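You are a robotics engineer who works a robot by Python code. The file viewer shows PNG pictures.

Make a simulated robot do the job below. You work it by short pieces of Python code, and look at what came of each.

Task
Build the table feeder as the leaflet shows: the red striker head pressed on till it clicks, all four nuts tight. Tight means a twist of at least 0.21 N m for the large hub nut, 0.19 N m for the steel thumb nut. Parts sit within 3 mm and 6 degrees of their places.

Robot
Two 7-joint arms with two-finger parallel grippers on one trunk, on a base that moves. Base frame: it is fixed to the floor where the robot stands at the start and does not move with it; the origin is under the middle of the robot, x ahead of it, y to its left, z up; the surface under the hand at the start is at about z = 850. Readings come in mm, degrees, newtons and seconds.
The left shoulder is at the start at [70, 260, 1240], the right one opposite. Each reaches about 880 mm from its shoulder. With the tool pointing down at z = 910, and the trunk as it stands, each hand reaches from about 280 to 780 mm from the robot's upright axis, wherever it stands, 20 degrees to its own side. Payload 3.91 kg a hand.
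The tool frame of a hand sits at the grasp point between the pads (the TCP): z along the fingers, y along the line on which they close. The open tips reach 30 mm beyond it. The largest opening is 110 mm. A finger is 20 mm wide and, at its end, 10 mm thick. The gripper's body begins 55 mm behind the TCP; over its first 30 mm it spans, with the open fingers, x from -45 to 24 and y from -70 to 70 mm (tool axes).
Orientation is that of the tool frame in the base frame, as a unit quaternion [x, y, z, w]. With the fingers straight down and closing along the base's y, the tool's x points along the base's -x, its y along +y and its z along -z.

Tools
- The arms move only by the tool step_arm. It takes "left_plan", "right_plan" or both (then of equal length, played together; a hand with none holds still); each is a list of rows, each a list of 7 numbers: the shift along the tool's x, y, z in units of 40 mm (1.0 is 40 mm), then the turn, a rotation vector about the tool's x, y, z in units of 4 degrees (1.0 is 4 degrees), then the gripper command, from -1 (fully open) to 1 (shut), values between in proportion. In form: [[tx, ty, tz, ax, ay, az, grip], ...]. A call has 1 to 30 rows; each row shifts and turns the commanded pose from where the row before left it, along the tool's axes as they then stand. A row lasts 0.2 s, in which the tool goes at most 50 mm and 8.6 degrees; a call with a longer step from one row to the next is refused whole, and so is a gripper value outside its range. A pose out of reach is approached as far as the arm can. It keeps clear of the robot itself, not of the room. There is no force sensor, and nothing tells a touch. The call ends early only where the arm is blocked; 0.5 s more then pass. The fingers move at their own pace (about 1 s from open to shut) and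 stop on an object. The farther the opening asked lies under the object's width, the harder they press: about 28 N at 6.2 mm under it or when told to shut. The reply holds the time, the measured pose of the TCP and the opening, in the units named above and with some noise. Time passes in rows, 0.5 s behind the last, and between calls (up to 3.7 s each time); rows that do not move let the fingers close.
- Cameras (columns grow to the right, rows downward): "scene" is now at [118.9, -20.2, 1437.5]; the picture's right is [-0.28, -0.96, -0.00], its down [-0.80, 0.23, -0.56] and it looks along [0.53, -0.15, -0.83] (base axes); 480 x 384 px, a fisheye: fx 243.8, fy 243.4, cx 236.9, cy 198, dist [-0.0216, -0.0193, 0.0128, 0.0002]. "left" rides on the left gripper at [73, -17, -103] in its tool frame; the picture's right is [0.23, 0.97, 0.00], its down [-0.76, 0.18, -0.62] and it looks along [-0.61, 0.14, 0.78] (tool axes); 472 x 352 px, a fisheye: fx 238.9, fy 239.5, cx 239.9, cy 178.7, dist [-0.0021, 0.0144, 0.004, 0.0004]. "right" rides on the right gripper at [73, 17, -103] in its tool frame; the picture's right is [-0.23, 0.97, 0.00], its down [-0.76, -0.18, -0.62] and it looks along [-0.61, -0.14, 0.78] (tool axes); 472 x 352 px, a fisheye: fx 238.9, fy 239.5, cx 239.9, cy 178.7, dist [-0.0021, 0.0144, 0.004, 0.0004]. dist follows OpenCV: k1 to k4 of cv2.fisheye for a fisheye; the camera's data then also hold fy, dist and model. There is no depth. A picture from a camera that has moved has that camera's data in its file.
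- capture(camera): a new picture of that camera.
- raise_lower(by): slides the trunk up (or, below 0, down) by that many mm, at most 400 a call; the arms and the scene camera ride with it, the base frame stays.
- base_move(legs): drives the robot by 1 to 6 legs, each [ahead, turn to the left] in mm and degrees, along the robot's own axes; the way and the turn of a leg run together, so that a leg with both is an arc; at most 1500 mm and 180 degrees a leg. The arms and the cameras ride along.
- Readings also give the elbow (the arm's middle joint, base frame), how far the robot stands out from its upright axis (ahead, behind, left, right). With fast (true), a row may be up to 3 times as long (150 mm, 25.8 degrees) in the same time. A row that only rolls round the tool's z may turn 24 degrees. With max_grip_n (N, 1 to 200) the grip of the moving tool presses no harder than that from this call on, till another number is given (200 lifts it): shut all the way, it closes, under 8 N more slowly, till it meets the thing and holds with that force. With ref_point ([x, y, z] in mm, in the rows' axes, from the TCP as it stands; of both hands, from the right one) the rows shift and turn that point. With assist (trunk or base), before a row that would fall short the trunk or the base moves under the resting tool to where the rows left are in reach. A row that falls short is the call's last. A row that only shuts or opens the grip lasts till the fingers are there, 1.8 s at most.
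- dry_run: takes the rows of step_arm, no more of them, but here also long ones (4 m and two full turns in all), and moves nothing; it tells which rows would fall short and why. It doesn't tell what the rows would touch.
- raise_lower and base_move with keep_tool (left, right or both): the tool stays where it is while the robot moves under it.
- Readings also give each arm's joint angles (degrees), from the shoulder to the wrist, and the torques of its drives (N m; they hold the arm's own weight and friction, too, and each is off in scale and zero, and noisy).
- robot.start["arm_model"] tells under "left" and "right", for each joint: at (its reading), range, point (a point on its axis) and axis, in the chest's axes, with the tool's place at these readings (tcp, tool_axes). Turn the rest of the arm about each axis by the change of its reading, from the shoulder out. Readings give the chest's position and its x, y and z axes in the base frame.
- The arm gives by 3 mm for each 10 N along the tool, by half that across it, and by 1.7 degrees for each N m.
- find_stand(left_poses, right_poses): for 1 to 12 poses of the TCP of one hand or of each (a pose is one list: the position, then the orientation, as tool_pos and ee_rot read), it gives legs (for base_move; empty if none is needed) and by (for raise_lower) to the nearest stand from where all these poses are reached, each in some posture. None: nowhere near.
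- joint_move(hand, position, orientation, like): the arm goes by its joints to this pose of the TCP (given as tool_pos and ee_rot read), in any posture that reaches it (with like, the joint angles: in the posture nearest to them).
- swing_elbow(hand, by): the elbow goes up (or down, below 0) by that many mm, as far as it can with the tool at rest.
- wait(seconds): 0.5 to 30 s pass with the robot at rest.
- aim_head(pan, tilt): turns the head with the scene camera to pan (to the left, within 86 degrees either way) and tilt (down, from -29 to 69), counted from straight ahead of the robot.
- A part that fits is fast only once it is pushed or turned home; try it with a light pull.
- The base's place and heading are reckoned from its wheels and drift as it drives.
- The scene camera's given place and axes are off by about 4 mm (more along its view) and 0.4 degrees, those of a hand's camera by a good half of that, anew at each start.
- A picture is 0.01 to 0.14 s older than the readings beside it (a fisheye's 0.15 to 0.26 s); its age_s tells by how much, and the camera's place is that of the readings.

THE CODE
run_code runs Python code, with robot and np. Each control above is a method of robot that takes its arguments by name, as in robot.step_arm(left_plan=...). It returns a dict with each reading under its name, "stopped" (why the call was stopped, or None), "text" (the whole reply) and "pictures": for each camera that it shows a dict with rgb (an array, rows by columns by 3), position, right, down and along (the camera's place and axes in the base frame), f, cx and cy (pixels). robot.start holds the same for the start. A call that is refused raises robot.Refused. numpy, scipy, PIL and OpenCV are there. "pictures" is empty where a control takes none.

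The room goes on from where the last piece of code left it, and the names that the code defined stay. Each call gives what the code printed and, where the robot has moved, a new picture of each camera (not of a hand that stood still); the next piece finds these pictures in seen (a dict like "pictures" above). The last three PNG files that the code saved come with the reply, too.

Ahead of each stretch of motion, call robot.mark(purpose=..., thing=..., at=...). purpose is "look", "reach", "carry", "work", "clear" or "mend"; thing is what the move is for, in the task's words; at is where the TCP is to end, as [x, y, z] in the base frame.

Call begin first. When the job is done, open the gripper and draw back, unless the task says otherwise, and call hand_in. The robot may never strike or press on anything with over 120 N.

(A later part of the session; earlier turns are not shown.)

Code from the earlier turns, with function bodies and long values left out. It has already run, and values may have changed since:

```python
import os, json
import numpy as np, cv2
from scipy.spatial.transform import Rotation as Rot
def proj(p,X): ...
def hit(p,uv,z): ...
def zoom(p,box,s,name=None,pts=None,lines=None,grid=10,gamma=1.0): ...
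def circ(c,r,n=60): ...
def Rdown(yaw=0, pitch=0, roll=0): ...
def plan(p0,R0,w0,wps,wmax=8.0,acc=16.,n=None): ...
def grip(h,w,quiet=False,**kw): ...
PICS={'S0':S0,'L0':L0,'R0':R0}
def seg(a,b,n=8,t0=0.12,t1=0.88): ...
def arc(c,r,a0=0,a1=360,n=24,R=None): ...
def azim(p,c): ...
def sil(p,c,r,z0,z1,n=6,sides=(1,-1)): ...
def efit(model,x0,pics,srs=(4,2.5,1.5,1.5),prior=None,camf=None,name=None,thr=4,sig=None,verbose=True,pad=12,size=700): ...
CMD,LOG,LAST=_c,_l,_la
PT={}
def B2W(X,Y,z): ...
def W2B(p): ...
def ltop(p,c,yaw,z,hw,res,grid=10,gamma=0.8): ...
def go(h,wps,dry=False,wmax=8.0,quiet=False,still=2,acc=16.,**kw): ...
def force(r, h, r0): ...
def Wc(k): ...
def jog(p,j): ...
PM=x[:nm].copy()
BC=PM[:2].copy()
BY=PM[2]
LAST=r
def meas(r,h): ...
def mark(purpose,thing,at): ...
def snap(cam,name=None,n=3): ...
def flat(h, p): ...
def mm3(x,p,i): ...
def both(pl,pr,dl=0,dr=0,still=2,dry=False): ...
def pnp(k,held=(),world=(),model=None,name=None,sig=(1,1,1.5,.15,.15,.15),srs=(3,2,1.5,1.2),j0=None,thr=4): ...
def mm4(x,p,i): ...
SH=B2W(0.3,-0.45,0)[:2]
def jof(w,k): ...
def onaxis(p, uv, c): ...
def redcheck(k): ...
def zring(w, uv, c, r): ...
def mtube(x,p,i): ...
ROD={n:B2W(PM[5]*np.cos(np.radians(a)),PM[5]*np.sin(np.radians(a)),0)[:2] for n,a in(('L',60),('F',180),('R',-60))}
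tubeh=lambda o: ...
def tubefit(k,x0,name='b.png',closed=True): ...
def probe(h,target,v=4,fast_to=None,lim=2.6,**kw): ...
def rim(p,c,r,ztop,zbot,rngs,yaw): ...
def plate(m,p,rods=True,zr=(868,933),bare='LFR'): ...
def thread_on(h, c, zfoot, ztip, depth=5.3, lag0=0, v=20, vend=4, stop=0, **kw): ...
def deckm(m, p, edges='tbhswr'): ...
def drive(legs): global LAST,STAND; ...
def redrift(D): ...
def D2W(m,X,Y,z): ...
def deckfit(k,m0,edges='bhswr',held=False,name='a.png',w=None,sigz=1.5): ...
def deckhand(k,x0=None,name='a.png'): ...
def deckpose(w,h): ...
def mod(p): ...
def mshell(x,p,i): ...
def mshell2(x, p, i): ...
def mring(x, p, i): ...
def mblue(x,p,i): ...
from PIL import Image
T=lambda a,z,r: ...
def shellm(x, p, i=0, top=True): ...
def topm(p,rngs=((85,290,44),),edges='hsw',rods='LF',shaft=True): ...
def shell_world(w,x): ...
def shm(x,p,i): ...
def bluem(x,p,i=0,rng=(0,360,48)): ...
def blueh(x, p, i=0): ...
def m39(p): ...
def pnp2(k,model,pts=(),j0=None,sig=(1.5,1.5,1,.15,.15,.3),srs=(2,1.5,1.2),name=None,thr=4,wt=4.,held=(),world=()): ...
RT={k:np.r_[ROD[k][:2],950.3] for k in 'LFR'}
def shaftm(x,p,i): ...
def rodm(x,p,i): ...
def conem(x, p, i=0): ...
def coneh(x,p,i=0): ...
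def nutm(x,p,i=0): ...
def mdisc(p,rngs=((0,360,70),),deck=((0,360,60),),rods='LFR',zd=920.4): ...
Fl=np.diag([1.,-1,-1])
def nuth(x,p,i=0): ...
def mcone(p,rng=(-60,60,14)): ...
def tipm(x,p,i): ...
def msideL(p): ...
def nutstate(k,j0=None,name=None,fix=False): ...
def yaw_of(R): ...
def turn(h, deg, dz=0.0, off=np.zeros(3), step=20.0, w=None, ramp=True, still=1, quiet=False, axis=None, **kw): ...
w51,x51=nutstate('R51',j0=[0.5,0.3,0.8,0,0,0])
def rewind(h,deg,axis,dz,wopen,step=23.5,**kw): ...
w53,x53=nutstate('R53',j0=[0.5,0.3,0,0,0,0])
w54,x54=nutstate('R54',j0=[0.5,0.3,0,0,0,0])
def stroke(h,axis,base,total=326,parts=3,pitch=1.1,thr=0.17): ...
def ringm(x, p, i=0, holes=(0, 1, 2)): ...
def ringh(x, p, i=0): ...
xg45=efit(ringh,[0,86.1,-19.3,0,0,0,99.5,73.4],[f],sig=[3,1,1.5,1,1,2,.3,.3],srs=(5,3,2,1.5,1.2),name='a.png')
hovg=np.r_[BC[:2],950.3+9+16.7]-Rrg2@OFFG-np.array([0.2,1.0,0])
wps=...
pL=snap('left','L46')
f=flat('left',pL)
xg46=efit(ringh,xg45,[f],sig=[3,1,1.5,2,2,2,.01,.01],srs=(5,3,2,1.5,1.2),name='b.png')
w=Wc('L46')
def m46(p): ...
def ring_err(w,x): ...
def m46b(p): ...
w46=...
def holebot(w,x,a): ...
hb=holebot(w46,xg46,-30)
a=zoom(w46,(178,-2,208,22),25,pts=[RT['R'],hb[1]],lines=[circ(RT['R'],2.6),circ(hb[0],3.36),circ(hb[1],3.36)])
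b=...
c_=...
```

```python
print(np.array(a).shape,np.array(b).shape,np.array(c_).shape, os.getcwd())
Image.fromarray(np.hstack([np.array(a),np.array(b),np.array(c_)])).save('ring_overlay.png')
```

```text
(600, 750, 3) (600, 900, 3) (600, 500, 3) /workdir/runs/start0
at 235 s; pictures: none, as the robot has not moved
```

View /workdir/runs/start0/ring_overlay.png

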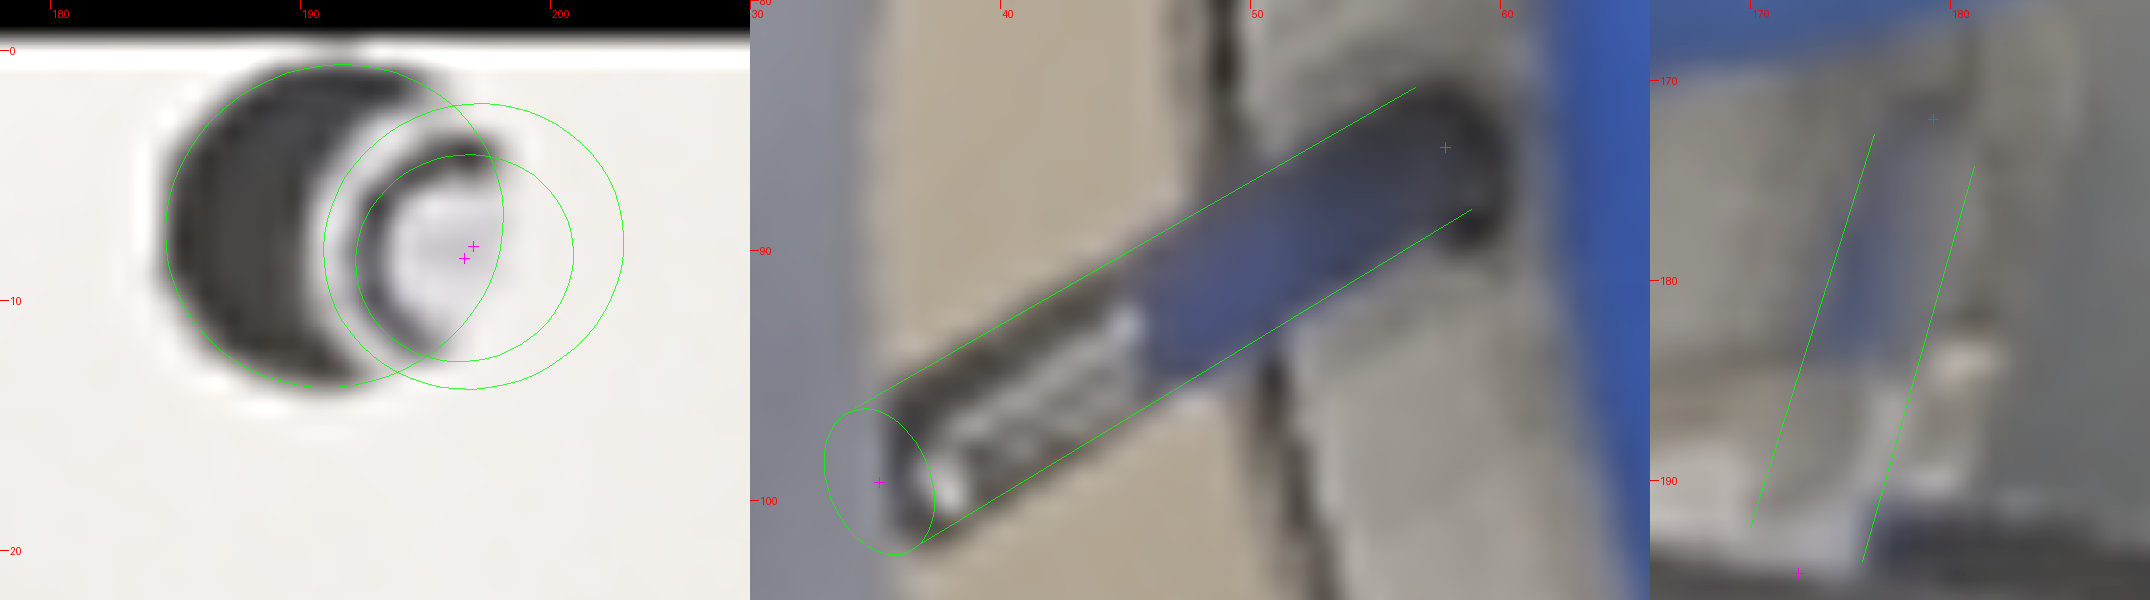

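```python
def adjust(h,t,th,pivot_off,dz):
    p,R,w=CMD[h]; c=p+R@pivot_off; Rn=Rot.from_euler('z',th,degrees=True).as_matrix()@R
    return c+np.r_[t,dz]-Rn@pivot_off,Rn
OFFG=Fl@xg46[:3]
pn,Rn=adjust('left',[0.3,1.1],0.3,OFFG,-3.6)
r=go('left',[dict(p=pn,R=Rn,v=2.5)])
pL=snap('left','L47')
f=flat('left',pL); xg47=efit(ringh,xg46,[f],sig=[3,1,1.5,2,2,2,.01,.01],srs=(3,2,1.5,1.2))
w=Wc('L47'); w=jog(w,[-0.5,0.4,-2,0,0,0])
a=zoom(w,(178,-2,208,22),25); c_=zoom(w,(163,166,188,196),20,gamma=0.7)
Image.fromarray(np.hstack([np.array(a),np.array(c_)])).save('a.png')
```

```text
t 236.1 stopped None chest [10.6, -2.4, 1240.6]
left [ 392.66277685 -178.72668758  991.2       ] err [-1.2  2.5 -0.8] [-0.06  0.15  0.03] yaw 150.3 w 24.9 
   q [105.2, -12.3, -105.6, 95.8, -69.6, 13.1, -11.7] tq [17.73, 2.36, 7.57, -1.71, -0.29, -0.09, -0.05] elb [456.3, 38.8, 1326.6]
L47 cam-cmd [-1.93  1.2  -0.2 ] [0.01 0.22 0.08]
fit [ -0.58  85.97 -19.97   0.09  -0.17  -0.14  99.43  73.46] sd [0.05 0.06 0.12 0.09 0.1  0.07 0.01 0.01] n [101] mad 0.07
at 236 s; pictures: scene, a.png
```

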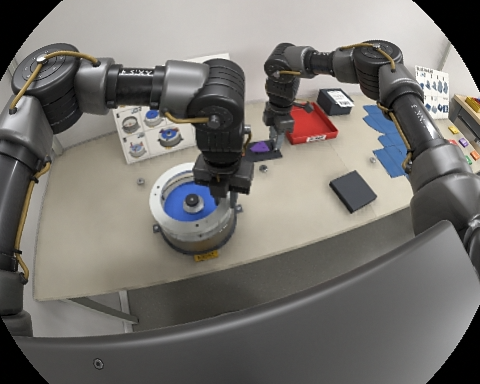

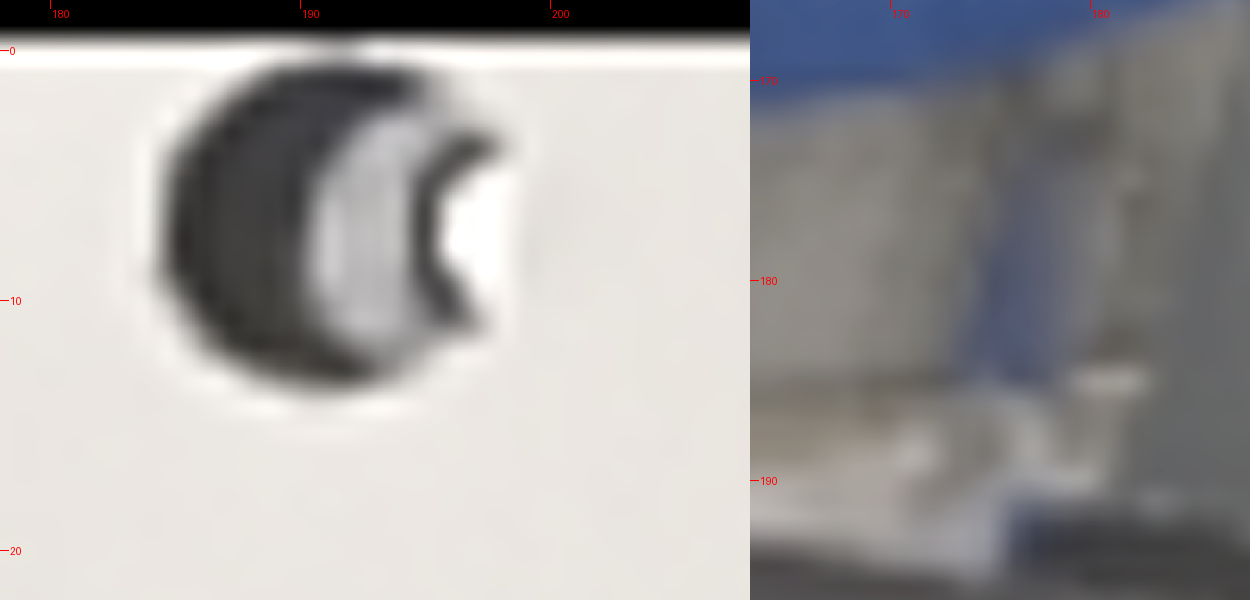

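```python
def m47(p):
    E=[arc(np.r_[BC[:2],917],95.5,BY+20,BY+52,8),arc(np.r_[BC[:2],917],95.5,BY+68,BY+150,16)]
    E+=sil(p,ROD['L'],2.6,920,936,5)+sil(p,ROD['L'],2.55,939,945,3)
    az=azim(p,ROD['R']); 
    return E
for k,uv,xg in(('L46',(196.6,8.3),xg46),('L47',(198.9,7.2),xg47)):
  for sg_ in(.05,.2):
    w_=pnp2(k,m47,pts=[(RT['R'],uv)],j0=[-0.5,0.6,-1.5,0,0.2,-0.2],srs=(3,2,1.5,1.2),sig=(1.5,1.5,1.,sg_,sg_,.2),wt=4)
    print(k,jof(w_,k).round(2)); t,th=ring_err(w_,xg)
    w2=pnp2(k,lambda p:[arc(np.r_[SH[:2],920.4],77.85,BY+10,BY+165,30),arc(np.r_[SH[:2],928.8],26.92,BY-100,BY+10,12)],j0=[-0.5,0.6,-1.5,0,0.2,-0.2],srs=(3,2,1.5,1.2),sig=(1.5,1.5,1.,sg_,sg_,.02))
    print('   by the disc',jof(w2,k).round(2))
w47=w_
```

```text
fit [ 0.16 -0.24 -1.71 -0.02 -0.31  0.03] sd [0.26 0.3  0.4  0.07 0.15 0.09] n [39] mad 0.15
pt res [array([0. , 0.1])]
L46 [-0.34  0.36 -3.21]
R rod-hole [ 0.54  1.01 -5.78]
L rod-hole [-0.19  1.32 -5.82]
F rod-hole [-0.09  0.54 -5.08]
shift [0.09 0.96] turn 0.3
fit [ 0.69 -0.64 -0.49 -0.02  0.06 -0.  ] sd [0.24 0.25 0.37 0.07 0.11 0.03] n [42] mad 0.12
   by the disc [ 0.19 -0.04 -1.99]
fit [ 0.03 -0.13 -1.08 -0.22 -0.34  0.01] sd [0.27 0.32 1.   0.28 0.14 0.09] n [39] mad 0.15
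pt res [array([0. , 0.1])]
L46 [-0.47  0.47 -2.58]
R rod-hole [ 0.67  1.06 -6.52]
L rod-hole [-0.11  1.39 -6.07]
F rod-hole [ 0.    0.56 -5.41]
shift [0.19 1.  ] turn 0.32
fit [ 1.11 -0.52  0.17 -0.17  0.32 -0.  ] sd [0.36 0.24 0.65 0.19 0.19 0.03] n [42] mad 0.09
   by the disc [ 0.61  0.08 -1.33]
fit [-0.1   0.18 -0.78 -0.01 -0.34  0.12] sd [0.25 0.28 0.4  0.07 0.15 0.1 ] n [38] mad 0.17
pt res [array([0. , 0.1])]
L47 [-0.6   0.78 -2.28]
R rod-hole [ 0.03 -0.75 -3.16]
L rod-hole [ 0.26 -0.69 -3.2 ]
F rod-hole [ 0.1  -0.52 -2.44]
shift [ 0.13 -0.65] turn -0.08
fit [ 0.36 -0.05  0.23 -0.01  0.05 -0.  ] sd [0.21 0.23 0.34 0.06 0.09 0.03] n [41] mad 0.07
   by the disc [-0.14  0.55 -1.27]
fit [-0.21  0.23 -0.45 -0.13 -0.38  0.11] sd [0.26 0.3  0.82 0.23 0.15 0.1 ] n [38] mad 0.16
pt res [array([0., 0.])]
L47 [-0.71  0.83 -1.95]
R rod-hole [ 0.12 -0.72 -3.59]
L rod-hole [ 0.33 -0.66 -3.36]
F rod-hole [ 0.17 -0.5  -2.58]
shift [ 0.21 -0.62] turn -0.08
fit [ 0.73  0.02  0.59 -0.07  0.26 -0.  ] sd [0.34 0.22 0.59 0.17 0.18 0.03] n [41] mad 0.08
   by the disc [ 0.23  0.62 -0.91]
at 236 s; pictures: none, as the robot has not moved
```

```python
pn,Rn=adjust('left',[0.15,-0.5],-0.05,OFFG,0)
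c=np.r_[pn[:2],955.0]
r0=LAST
r=go('left',[dict(p=pn+[0,0,-1],R=Rn,v=1.5,b=0.2),dict(p=pn+[0,0,-8.5],v=2.8)],still=1)
print(force(r,'left',r0))
pL=snap('left','L48')
f=flat('left',pL); xg48=efit(ringh,xg47,[f],sig=[3,1,1.5,2,2,2,.01,.01],srs=(3,2,1.5,1.2))
w2=pnp2('L48',lambda p:[arc(np.r_[SH[:2],920.4],77.85,BY+30,BY+165,30),arc(np.r_[SH[:2],928.8],26.92,BY-100,BY+10,12)],j0=[-0.2,0.4,-1,0,0.2,-0.2],srs=(4,3,2,1.5,1.2),sig=(1.5,1.5,2.,.1,.1,.02))
print(jof(w2,'L48')); zoom(pL,(0,0,300,230),4,'a.png',gamma=0.9)
```

```text
t 237.3 stopped None chest [10.7, -2.3, 1240.6]
left [ 393.36741557 -181.12532975  982.1       ] err [-0.6  0.6 -1.4] [0.09 0.21 0.08] yaw 150.3 w 24.9 
   q [104.3, -12.6, -106.3, 95.4, -69.2, 12.2, -11.9] tq [17.38, 1.88, 7.76, -1.36, -0.28, -0.14, -0.1] elb [453.8, 39.2, 1322.2]
[1.  0.  0.3]
L48 cam-cmd [-2.55  0.28 -0.11] [-0.08  0.27  0.04]
fit [ -0.58  85.95 -19.97   0.09  -0.18  -0.17  99.43  73.46] sd [0.06 0.07 0.12 0.09 0.1  0.08 0.01 0.01] n [103] mad 0.06
fit [ 0.37  0.64  0.85 -0.04  0.28  0.  ] sd [0.29 0.22 0.5  0.13 0.17 0.03] n [41] mad 0.07
[ 0.17063709  1.04293155 -0.14683881]
at 237 s; pictures: scene, left, a.png
```

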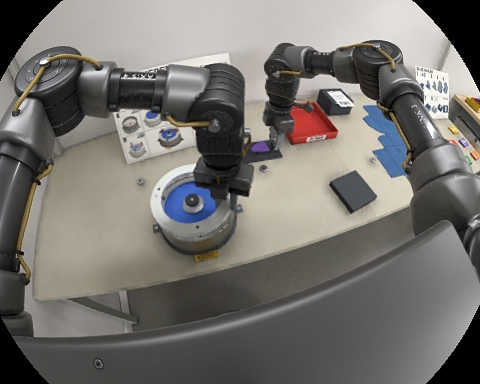

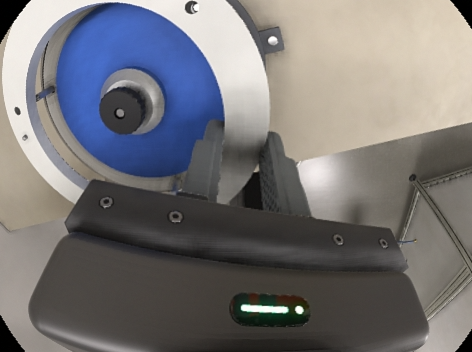

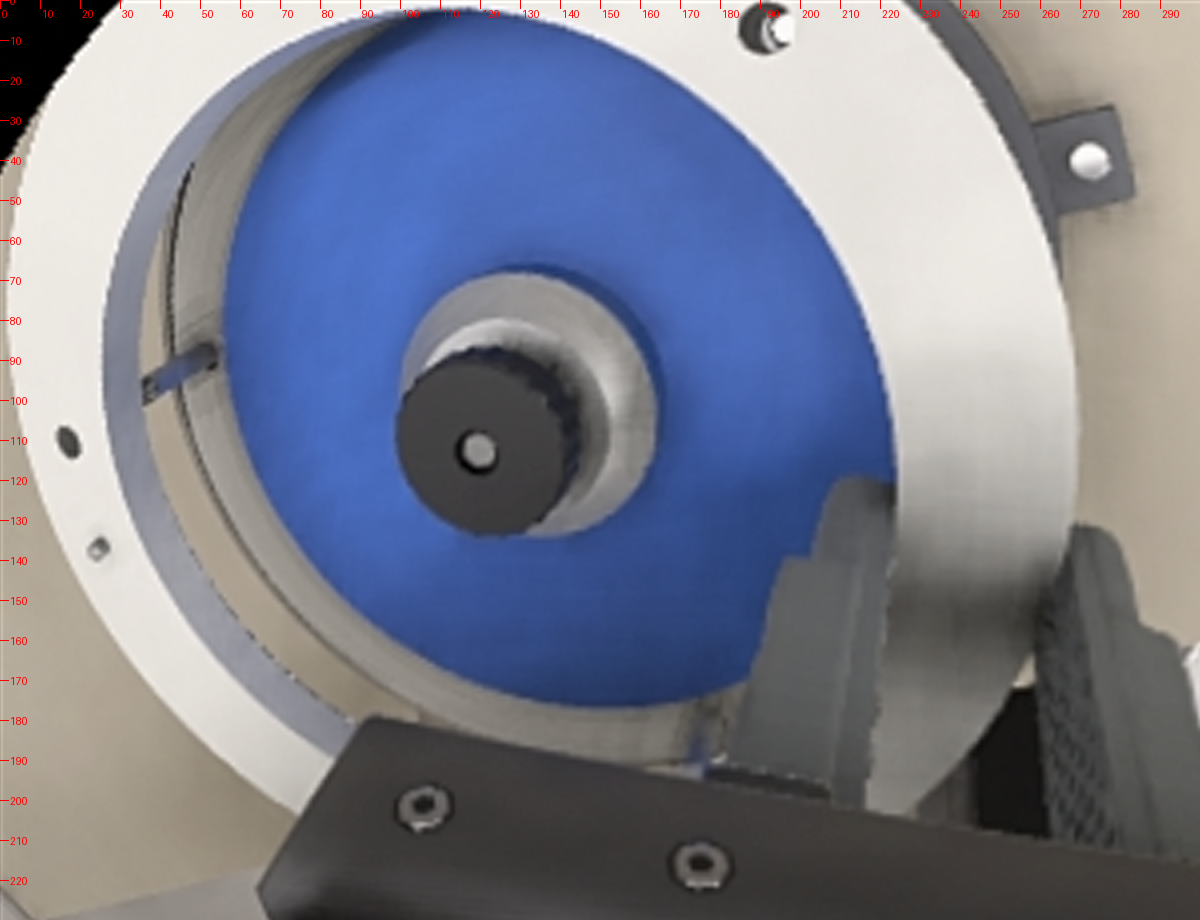

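```python
c=np.r_[pn[:2],954.3]
r=go('left',[dict(p=c+[0,0,5],v=9,b=1),dict(p=c,v=2.5)])
print(force(r,'left',r0))
pL=snap('left','L49')
f=flat('left',pL); xg49=efit(ringh,xg47,[f],sig=[3,1,1.5,2,2,2,.01,.01],srs=(3,2,1.5,1.2))
def mcone2(p):
    az=azim(p,SH); return [arc(np.r_[SH[:2],928.8],26.92,az-100,az+100,20),arc(np.r_[SH[:2],934.8],19.87,az-50,az+50,8)]
print(PICS['L49']['cmd'][0], meas(r,'left')[0])
zoom(pL,(0,0,300,230),4,'a.png',gamma=0.9); s=snap('scene','S15'); zoom(s,(130,130,270,270),6,'b.png')
```

```text
t 239.0 stopped None chest [10.7, -2.3, 1240.6]
left [ 392.56606373 -180.42687774  953.6       ] err [-1.4  1.3 -0.7] [0.09 0.21 0.08] yaw 150.3 w 24.7 
   q [101.1, -13.3, -108.7, 94.3, -67.9, 9.4, -12.6] tq [17.74, 2.35, 7.42, -1.0, -0.22, -0.01, -0.12] elb [455.4, 32.9, 1302.3]
[ 0.9 -1.4 -0.7]
L49 cam-cmd [-1.52  2.16  1.11] [-0.07  0.23  0.08]
fit [ -0.64  85.97 -18.88   0.31  -0.04  -0.18  99.43  73.46] sd [0.05 0.07 0.13 0.1  0.11 0.08 0.01 0.01] n [95] mad 0.06
[ 393.92096918 -181.67998318  954.3       ] [ 392.56606373 -180.42687774  953.6       ]
at 239 s; pictures: scene, left, a.png, b.png
```

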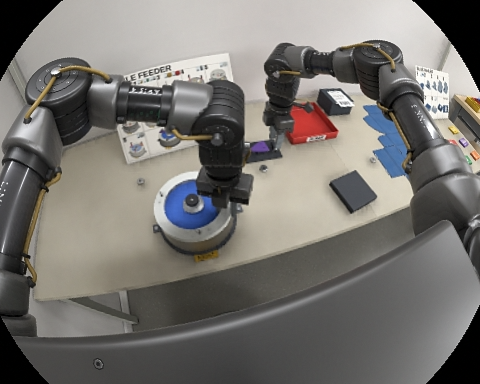

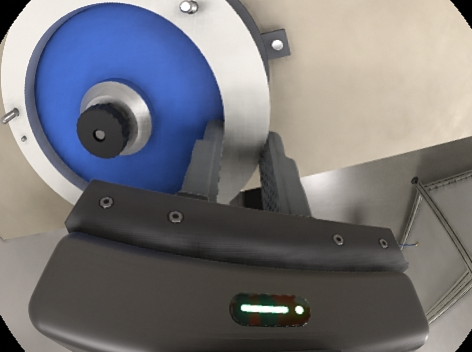

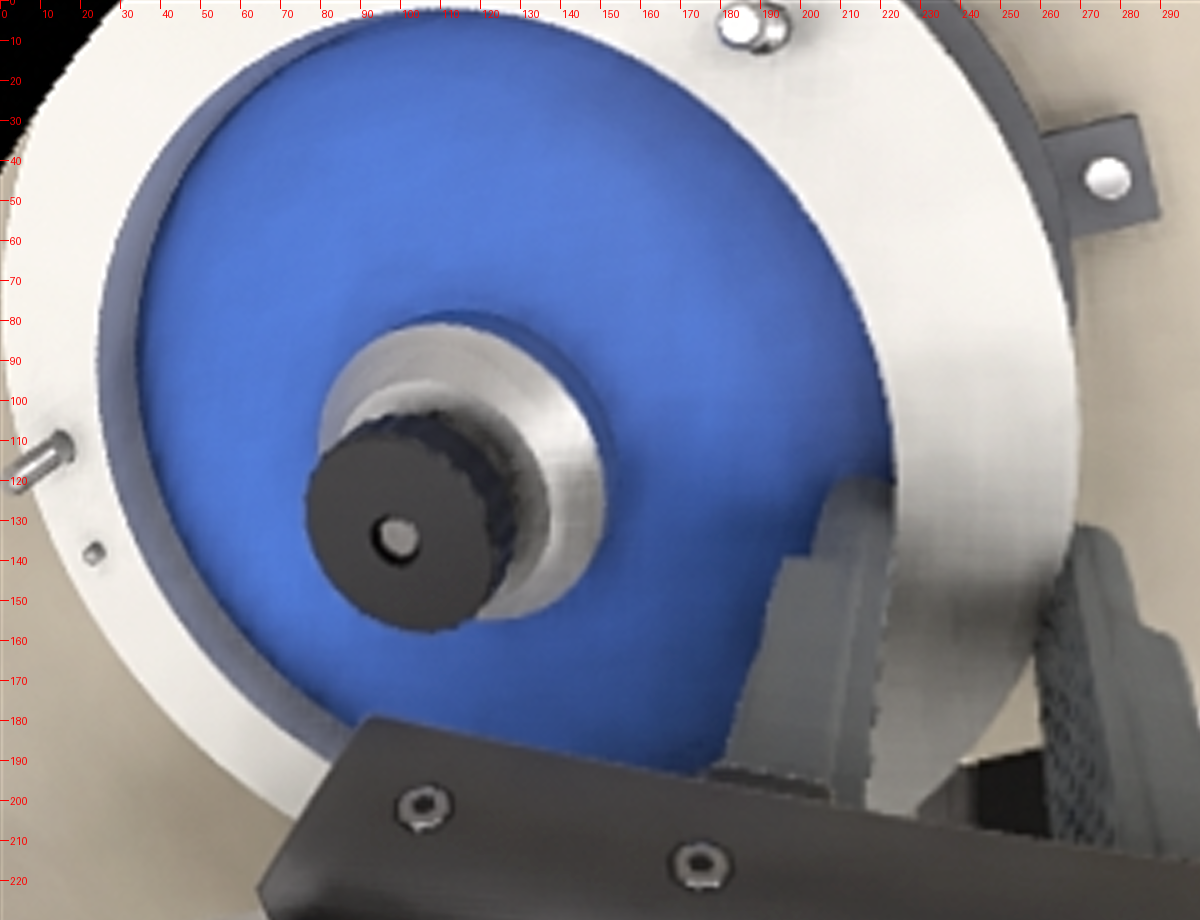

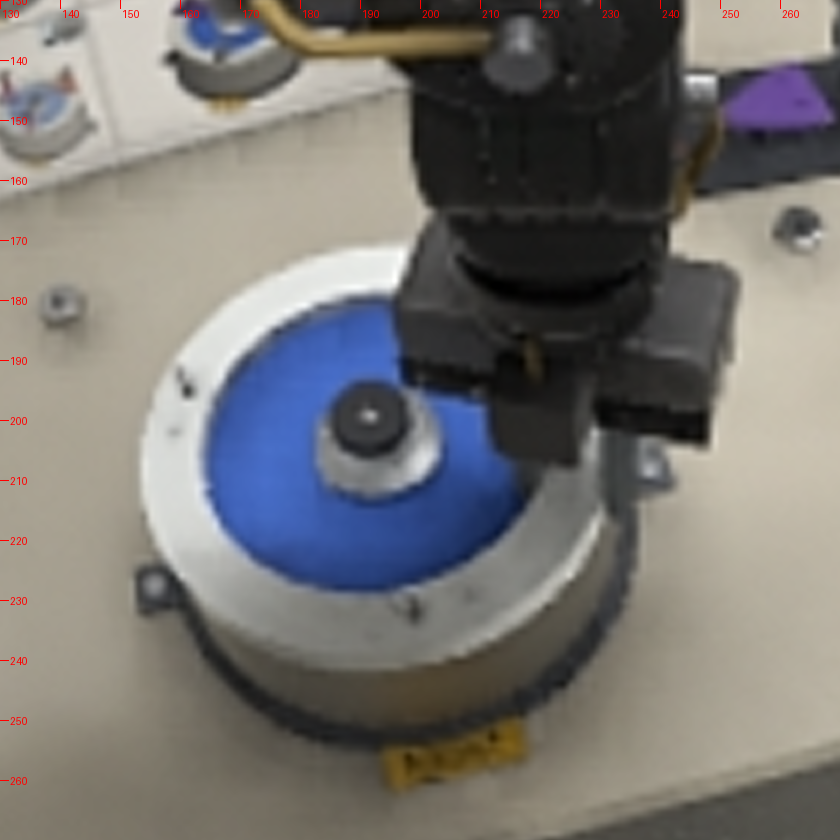

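```python
p=snap('right','R57',n=10); w57=Wc('R57')
cm=B2W(195,-262,0)
ims=[ltop(w57,cm,BY,z,50,0.125,grid=10,gamma=0.6) for z in (862,870)]
Image.fromarray(np.hstack(ims)).save('a.png')
def washm(x,p,i):
    # centre X,Y,z (plate axes), azimuth of the axis, lean, R, thickness
    c=B2W(x[0],x[1],x[2]); a=np.radians(BY+x[3]); l=np.radians(x[4]); n=np.array([np.cos(a)*np.cos(l),np.sin(a)*np.cos(l),np.sin(l)]); u=np.array([-np.sin(a),np.cos(a),0]); v=np.cross(n,u)
    Rr=np.stack([u,v,n],1); d=p['position']-c; a0=np.degrees(np.arctan2(d@v,d@u)); s=np.sign(d@n); E=[]
    if i==0:
        E=[arc(c+n*sg*x[6]/2,x[5],a0-62,a0+62,10,R=Rr) for sg in(1,-1)]
        b=np.degrees(np.arccos(x[5]/np.hypot(d@u,d@v)))
        for sg in(1,-1):
            q=c+Rr@(x[5]*np.array([np.cos(np.radians(a0+sg*b)),np.sin(np.radians(a0+sg*b)),0])); E.append(seg(q-n*x[6]/2,q+n*x[6]/2,3,0.3,0.7))
    return E
xw=efit(washm,[173,-292,862,-8,0,10,5],[w57],sig=[3,3,3,10,10,2,1],prior=lambda x:[(x[2]-x[5]-852)/0.3],srs=(5,3,2,1.5,1.2),name='b.png')
def washlines(x):
    c=B2W(x[0],x[1],x[2]); a=np.radians(BY+x[3]); l=np.radians(x[4]); n=np.array([np.cos(a)*np.cos(l),np.sin(a)*np.cos(l),np.sin(l)]); u=np.array([-np.sin(a),np.cos(a),0]); v=np.cross(n,u); Rr=np.stack([u,v,n],1)
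    return [arc(c+n*sg*x[6]/2,r_,0,359.9,40,R=Rr)[0] for sg in(1,-1) for r_ in(x[5],3.2)]
ims=[]
for w_ in(w51,w53,w54):
    u,v=proj(w_,B2W(*xw[:3])); ims.append(np.array(zoom(w_,(u-14,v-14,u+14,v+14),20,gamma=0.7,lines=washlines(xw) if w_ is w53 else None))[:558,:558])
Image.fromarray(np.hstack(ims)).save('c.png')
```

```text
R57 cam-cmd [ 3.06  0.17 -1.57] [-0.11 -0.42 -0.01]
fit [ 172.35 -290.67  861.95   -7.12   -3.48    9.95    4.13] sd [0.34 0.22 0.4  1.28 2.19 0.13 0.15] n [26] mad 0.10
at 239 s; pictures: a.png, b.png, c.png
```

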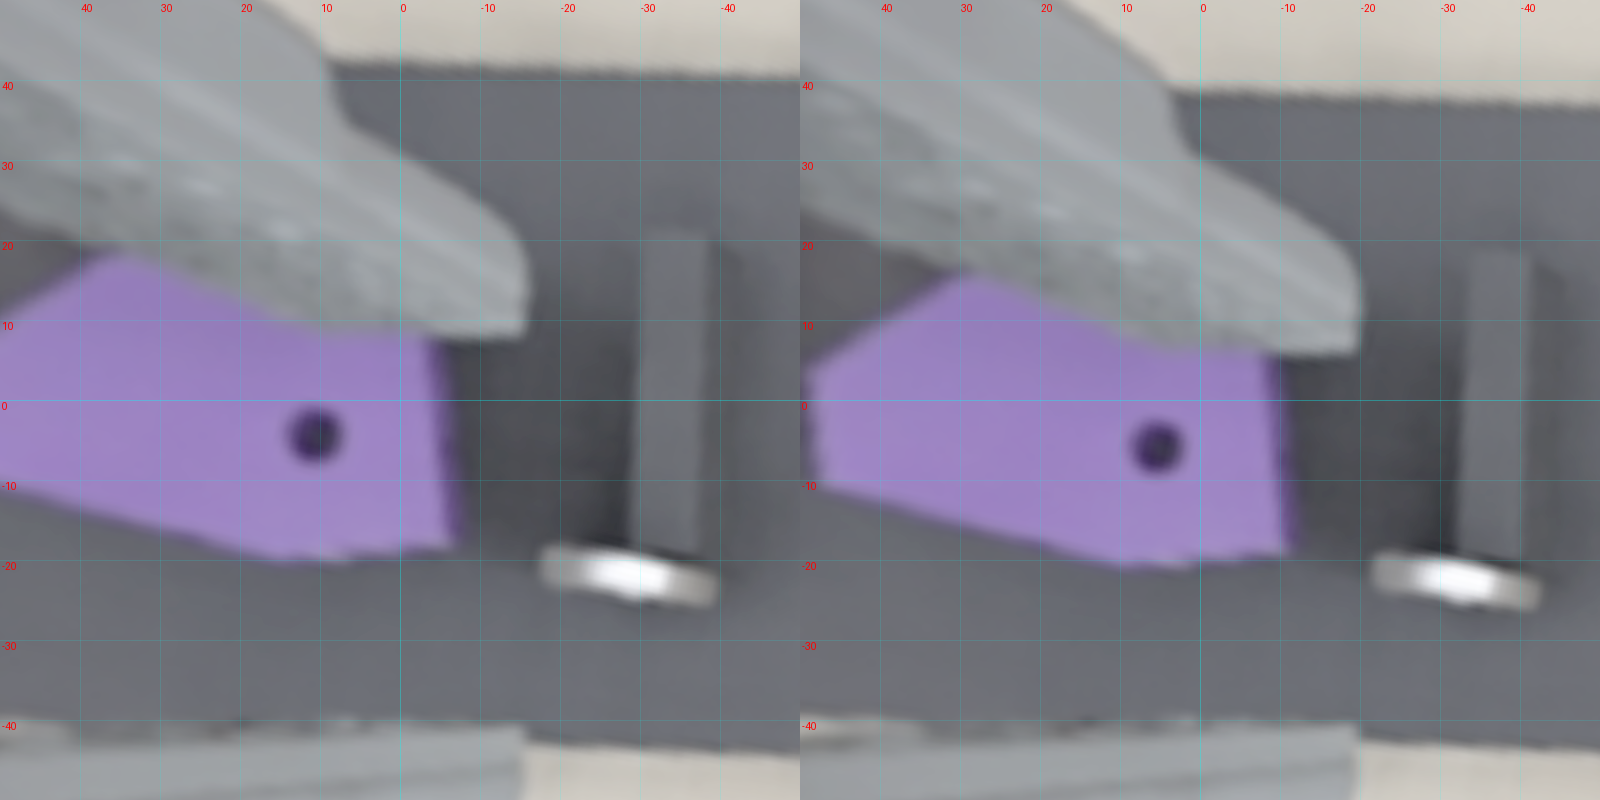

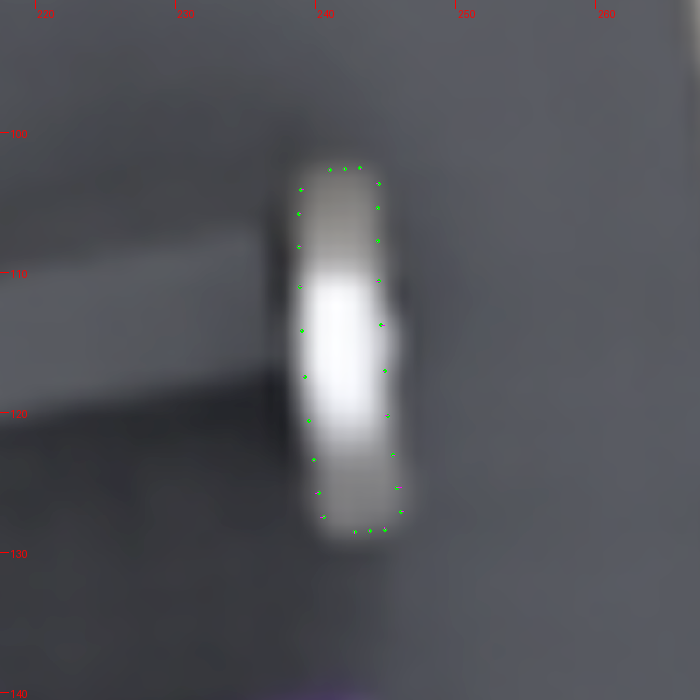

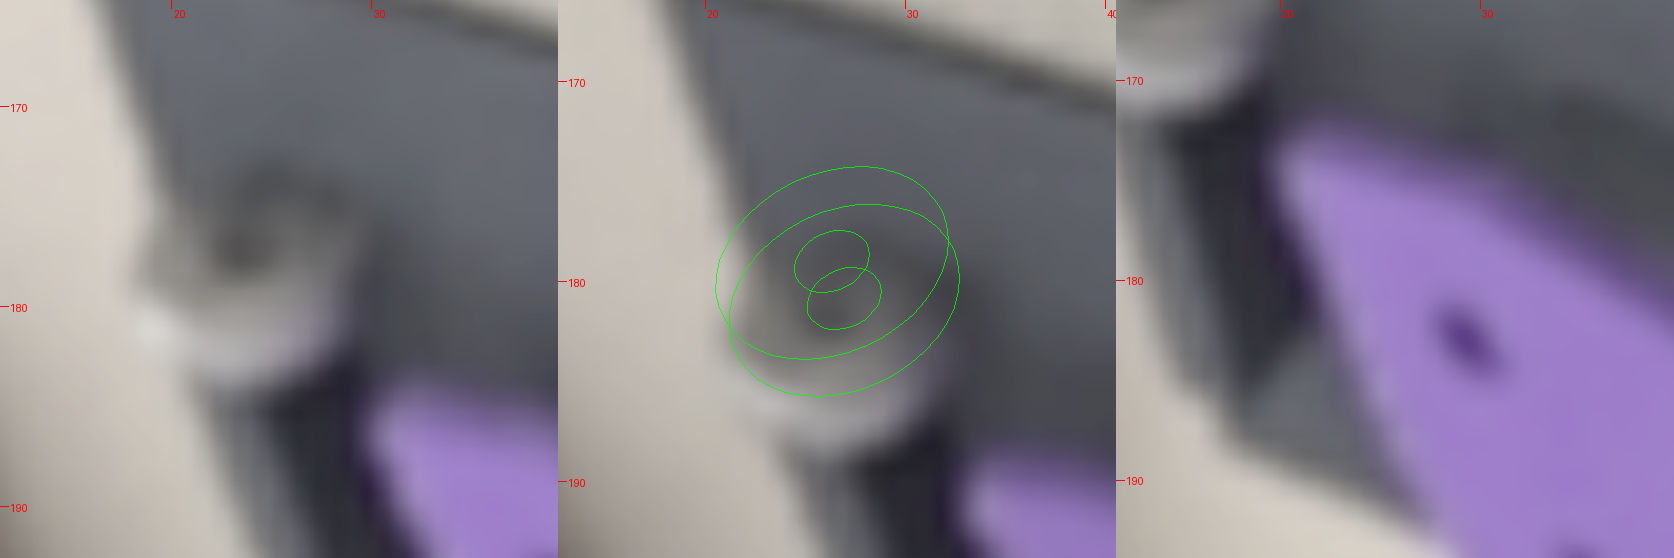

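```python
cw=B2W(xw[0],xw[1],0); an=np.radians(BY+xw[3]); nw=np.array([np.cos(an),np.sin(an),0])
Rtp=Rdown(BY+90+xw[3]); tpA=cw-nw*12.5+[0,0,868.6+30]; tpB=tpA-nw*9.5
mark('clear','white ring',CMD['left'][0]+[0,0,45])
r=grip('left',40,quiet=True)
p0=CMD['left'][0]; n1p=np.r_[PT['nut1'][:2],925.]
pl=plan(*CMD['left'],[dict(p=p0+[0,0,46],v=20,b=8),dict(p=p0+(n1p-p0)*[.7,.7,0]+[0,0,46],R=Rdown(BY+215),v=44,b=35),dict(p=n1p,R=Rdown(BY+245),w=44,v=36)])
pr=plan(*CMD['right'],[dict(p=tpA+[0,0,10],R=Rtp,v=12,b=2),dict(p=tpA,v=4)])
for a_ in pl: print(W2B(a_[0]).round(0),round(a_[0][2]-30),end=' | ')
both(pl,pr,dl=0,dr=len(pl)-len(pr),dry=True)
mark('reach','steel washer',tpA)
r=both(pl,pr,dr=len(pl)-len(pr))
p=snap('right','R58'); pL=snap('left','L50')
zoom(Wc('R58'),(170,90,330,220),6,'a.png',gamma=0.7,lines=washlines(xw))
```

```text
[-42. -75.] 934 | [-42. -75.] 953 | [-39. -73.] 969 | [-28. -61.] 970 | [-11. -43.] 970 | [  7. -24.] 970 | [25. -5.] 970 | [43. 14.] 970 | [61. 33.] 970 | [79. 52.] 970 | [97. 70.] 969 | [114.  88.] 962 | [131. 106.] 946 | [148. 124.] 927 | [163. 140.] 910 | [172. 149.] 899 | [176. 153.] 895 | 17 rows: every row is in reach
t 243.8 stopped None chest [9.0, 0.1, 1242.2]
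left [661.74539801 -14.30615057 923.1       ] err [-0.5  1.  -1.9] [ 0.    0.   -0.21] yaw 244.8 w 43.9 
   q [93.9, 7.8, -115.0, 59.7, -70.5, 15.6, 28.1] tq [22.95, -0.11, 5.67, -1.18, 0.02, -0.03, 0.0] elb [512.9, 166.7, 1253.2]
right [ 536.16711282 -439.44973136  898.2       ] err [ 1.2 -0.  -0.4] [-0.03 -0.16 -0.06] yaw 82.8 w 36.2 
   q [94.4, 25.6, -119.8, 70.3, -64.6, 12.7, 54.2] tq [24.13, 0.17, 7.33, -2.97, -0.2, 0.1, 0.39] elb [318.6, -490.1, 1254.2]
R58 cam-cmd [ 2.55 -0.19 -2.13] [-0.1  -0.09 -0.05]
L50 cam-cmd [-1.79  2.03 -1.36] [-0.13  0.15 -0.09]
at 244 s; pictures: scene, right, left, a.png
```

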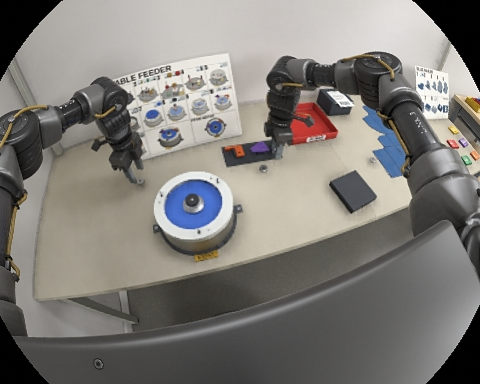

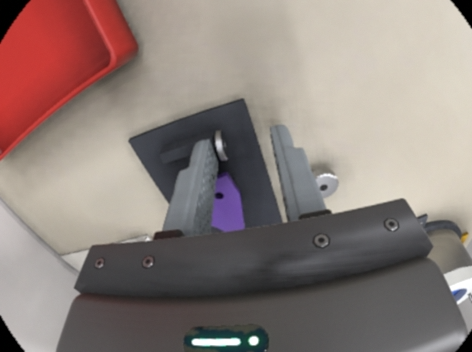

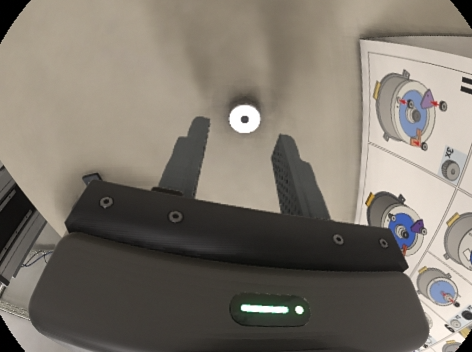

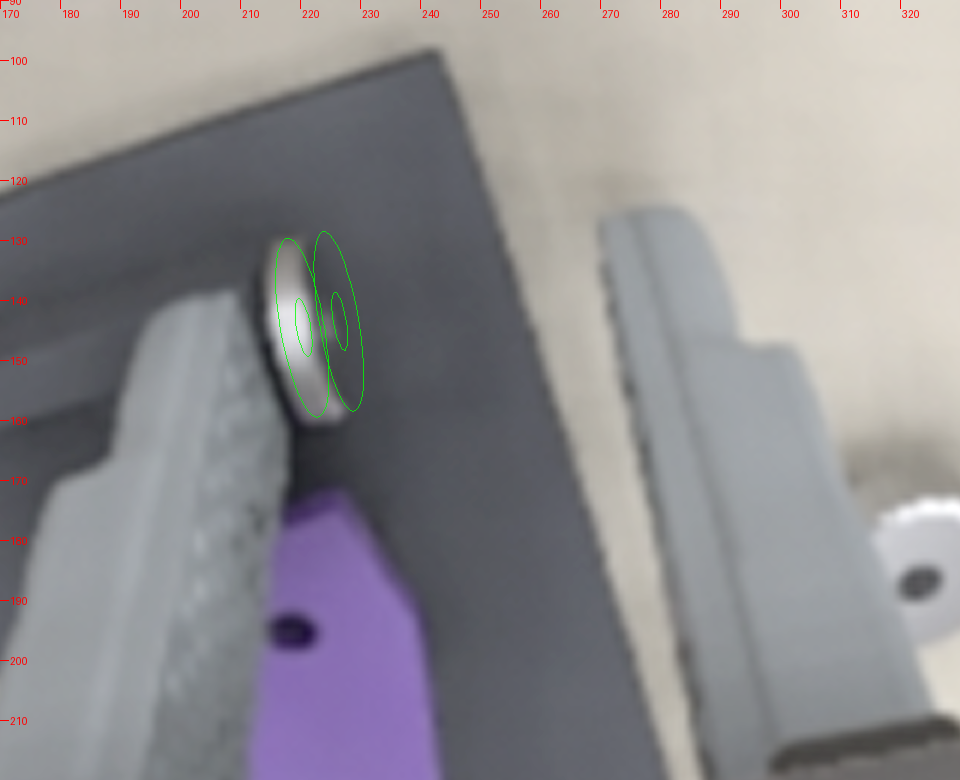

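```python
mark('work','steel washer',tpB)
r=go('right',[dict(p=tpA-nw*8.5,v=2.5)],still=3)
p=snap('right','R59')
zoom(Wc('R59'),(170,90,330,220),6,'a.png',gamma=0.7)
pL=snap('left','L50',n=8)
im=zoom(pL,(355,30,472,280),6,gamma=0.9).rotate(90,expand=True); im.save('b.png')
```

```text
t 245.2 stopped None chest [9.3, -0.0, 1241.3]
right [ 529.16132587 -436.46327039  897.3       ] err [ 2.1 -0.2 -1.3] [-0.06 -0.32  0.  ] yaw 82.9 w 36.8 
   q [95.4, 26.4, -121.0, 73.8, -63.4, 12.1, 56.6] tq [22.32, -0.17, 7.02, -1.87, -0.58, 0.54, 0.41] elb [311.9, -497.6, 1257.2]
R59 cam-cmd [ 2.23  0.41 -1.19] [-0.14 -0.35  0.01]
L50 cam-cmd [-1.3   1.96 -1.58] [-0.12  0.15 -0.11]
at 245 s; pictures: scene, right, a.png, b.png
```

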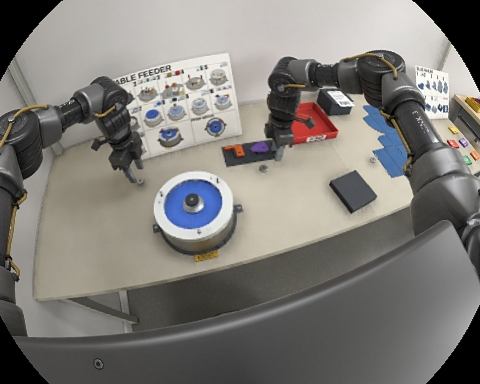

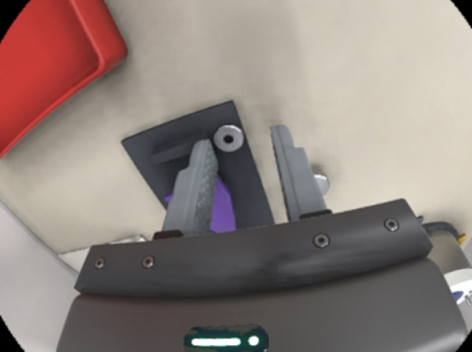

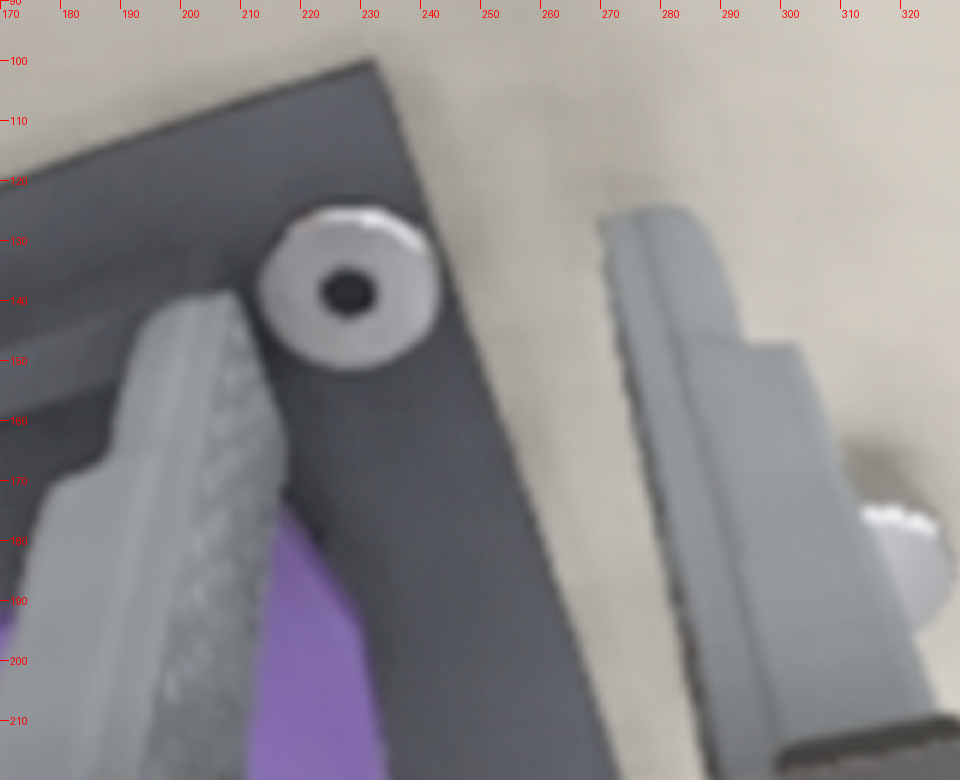

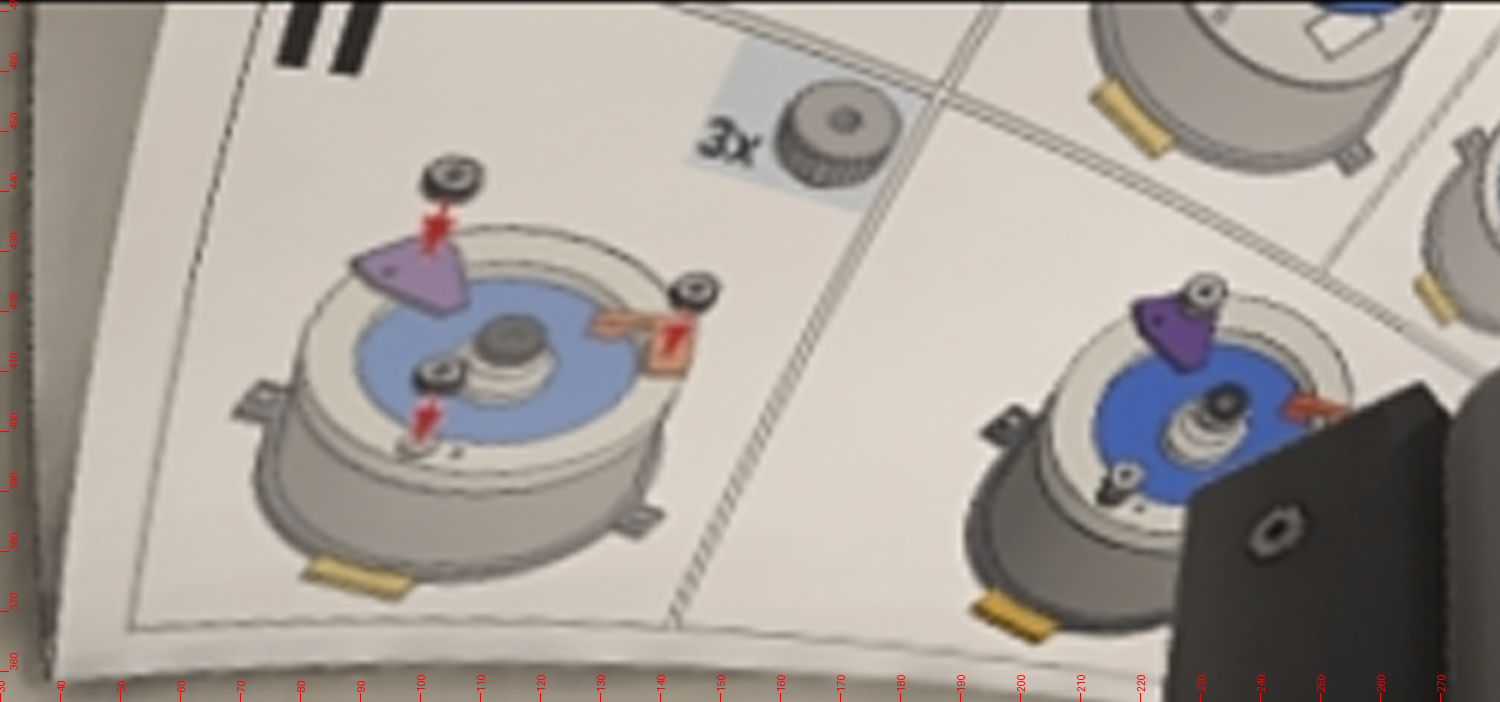

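```python
w59=Wc('R59')
def flatw(x,p,i=0):
    c=np.array(x[:3]); az=azim(p,c)
    return [arc(c,x[3],az+75,az+285,22),arc(c,x[4],0,360,12),arc(c-[0,0,x[5]],x[3],az-60,az+60,10)]
h0=hit(w59,(228,138.6),856)
xw2=efit(flatw,[h0[0],h0[1],856,9.95,3.2,4.1],[w59],sig=[3,3,3,.1,.5,.3],srs=(3,2,1.5,1.2),name='a.png'); print(W2B(xw2[:3]))
# mat's corner from three heights
for ks in (('R57',(264.7,79.3)),('R58',(243,98)),('R59',(232.3,100))): print(ks[0],[W2B(hit(Wc(ks[0]),ks[1],z)).round(1) for z in(850,852,854)])
Image.fromarray(ltop(w59,B2W(172,-285,0),BY,856,40,0.1,grid=10,gamma=0.6)).save('b.png')
print(force(LAST,'right',LOG[-2]))
```

```text
fit [ 536.29 -439.6   855.35    9.94    3.2     1.82] sd [0.7  0.83 1.89 0.12 0.1  0.46] n [44] mad 0.08
[ 161.23424632 -288.93769056]
R57 [array([ 150.4, -312.1]), array([ 150.5, -312.7]), array([ 150.6, -313.2])]
R58 [array([ 151. , -312.2]), array([ 150.8, -312.9]), array([ 150.5, -313.6])]
R59 [array([ 149.5, -312.2]), array([ 149.2, -312.9]), array([ 148.9, -313.6])]
[ 2.6 -1.6  1.4]
at 245 s; pictures: a.png, b.png
```

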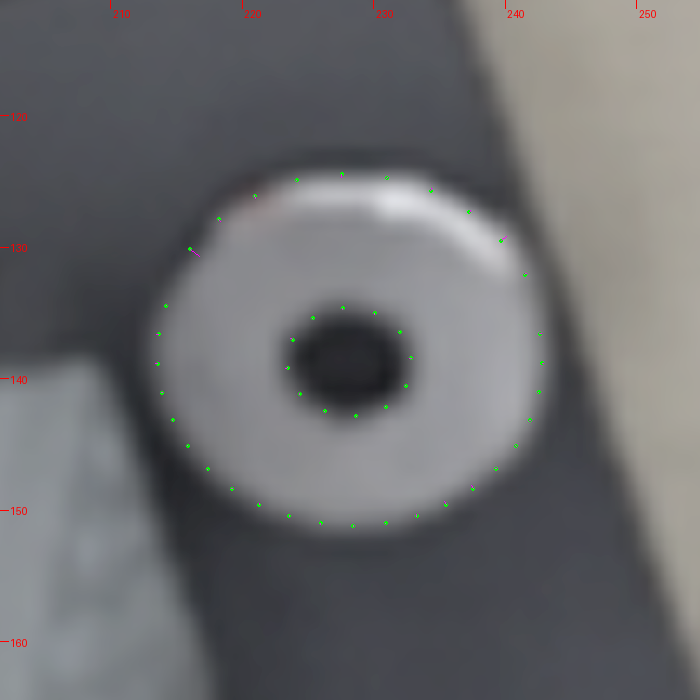

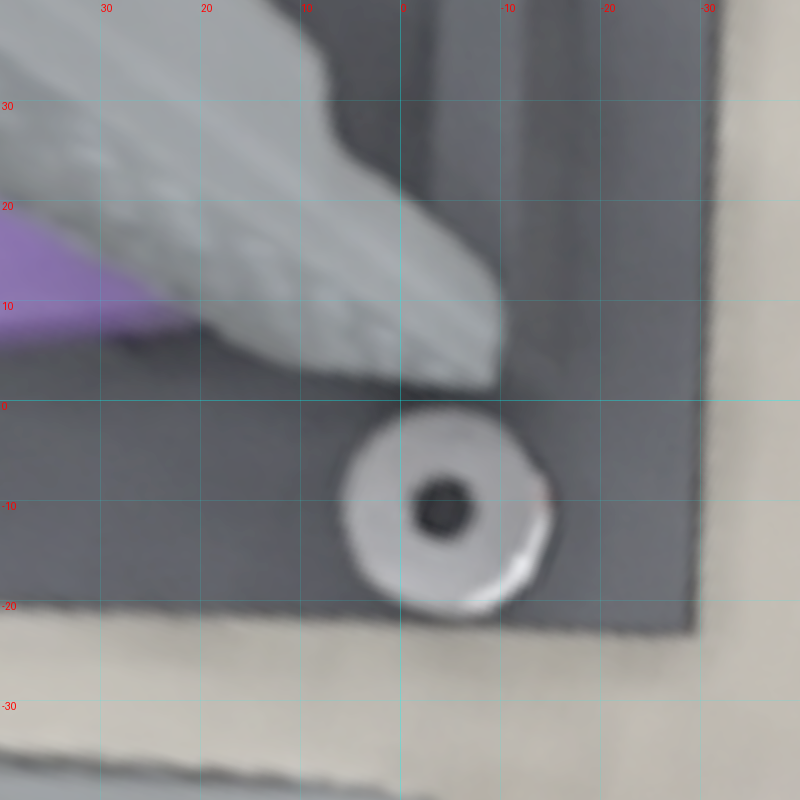

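```python
Rwg=Rdown(BY+187); wg=B2W(160.3,-288.9,883.2)
p0=CMD['right'][0]
wps=[dict(p=p0+[0,0,10],R=Rdown(BY+90),v=10,b=3),dict(p=wg+[0,0,26],R=Rwg,w=32,v=20,b=1),dict(p=wg+[0,0,19],v=8)]
go('right',wps,dry=True)
mark('reach','steel washer',wg)
r=go('right',wps)
p=snap('right','R60'); w60=Wc('R60')
h0=hit(w60,proj(w60,xw2[:3]),855.4)
xw3=efit(flatw,[h0[0],h0[1],855.6,9.95,3.2,3.5],[w60],sig=[3,3,.3,.2,.5,.5],srs=(5,3,2,1.5,1.2),name='a.png'); print(W2B(xw3[:3]))
zoom(w60,(170,70,330,200),6,'b.png',gamma=0.7)
```

```text
17 rows: every row is in reach
t 249.2 stopped None chest [9.2, -1.5, 1235.9]
right [ 535.86846672 -440.15031006  901.        ] err [ 0.5 -0.8 -1.2] [0.   0.   0.06] yaw 187.1 w 32.4 
   q [97.3, 25.0, -124.5, 72.2, -61.6, 15.5, -47.4] tq [24.34, -0.61, 7.15, -3.62, -0.17, -0.01, 0.43] elb [320.5, -486.6, 1264.1]
R60 cam-cmd [ 1.27 -0.61 -1.55] [-0.02 -0.03  0.02]
fit [ 534.31 -440.2   855.62   10.03    3.07    1.53] sd [0.23 0.11 0.4  0.1  0.1  0.6 ] n [43] mad 0.19
[ 159.47411581 -290.02286465]
at 249 s; pictures: scene, right, a.png, b.png
```

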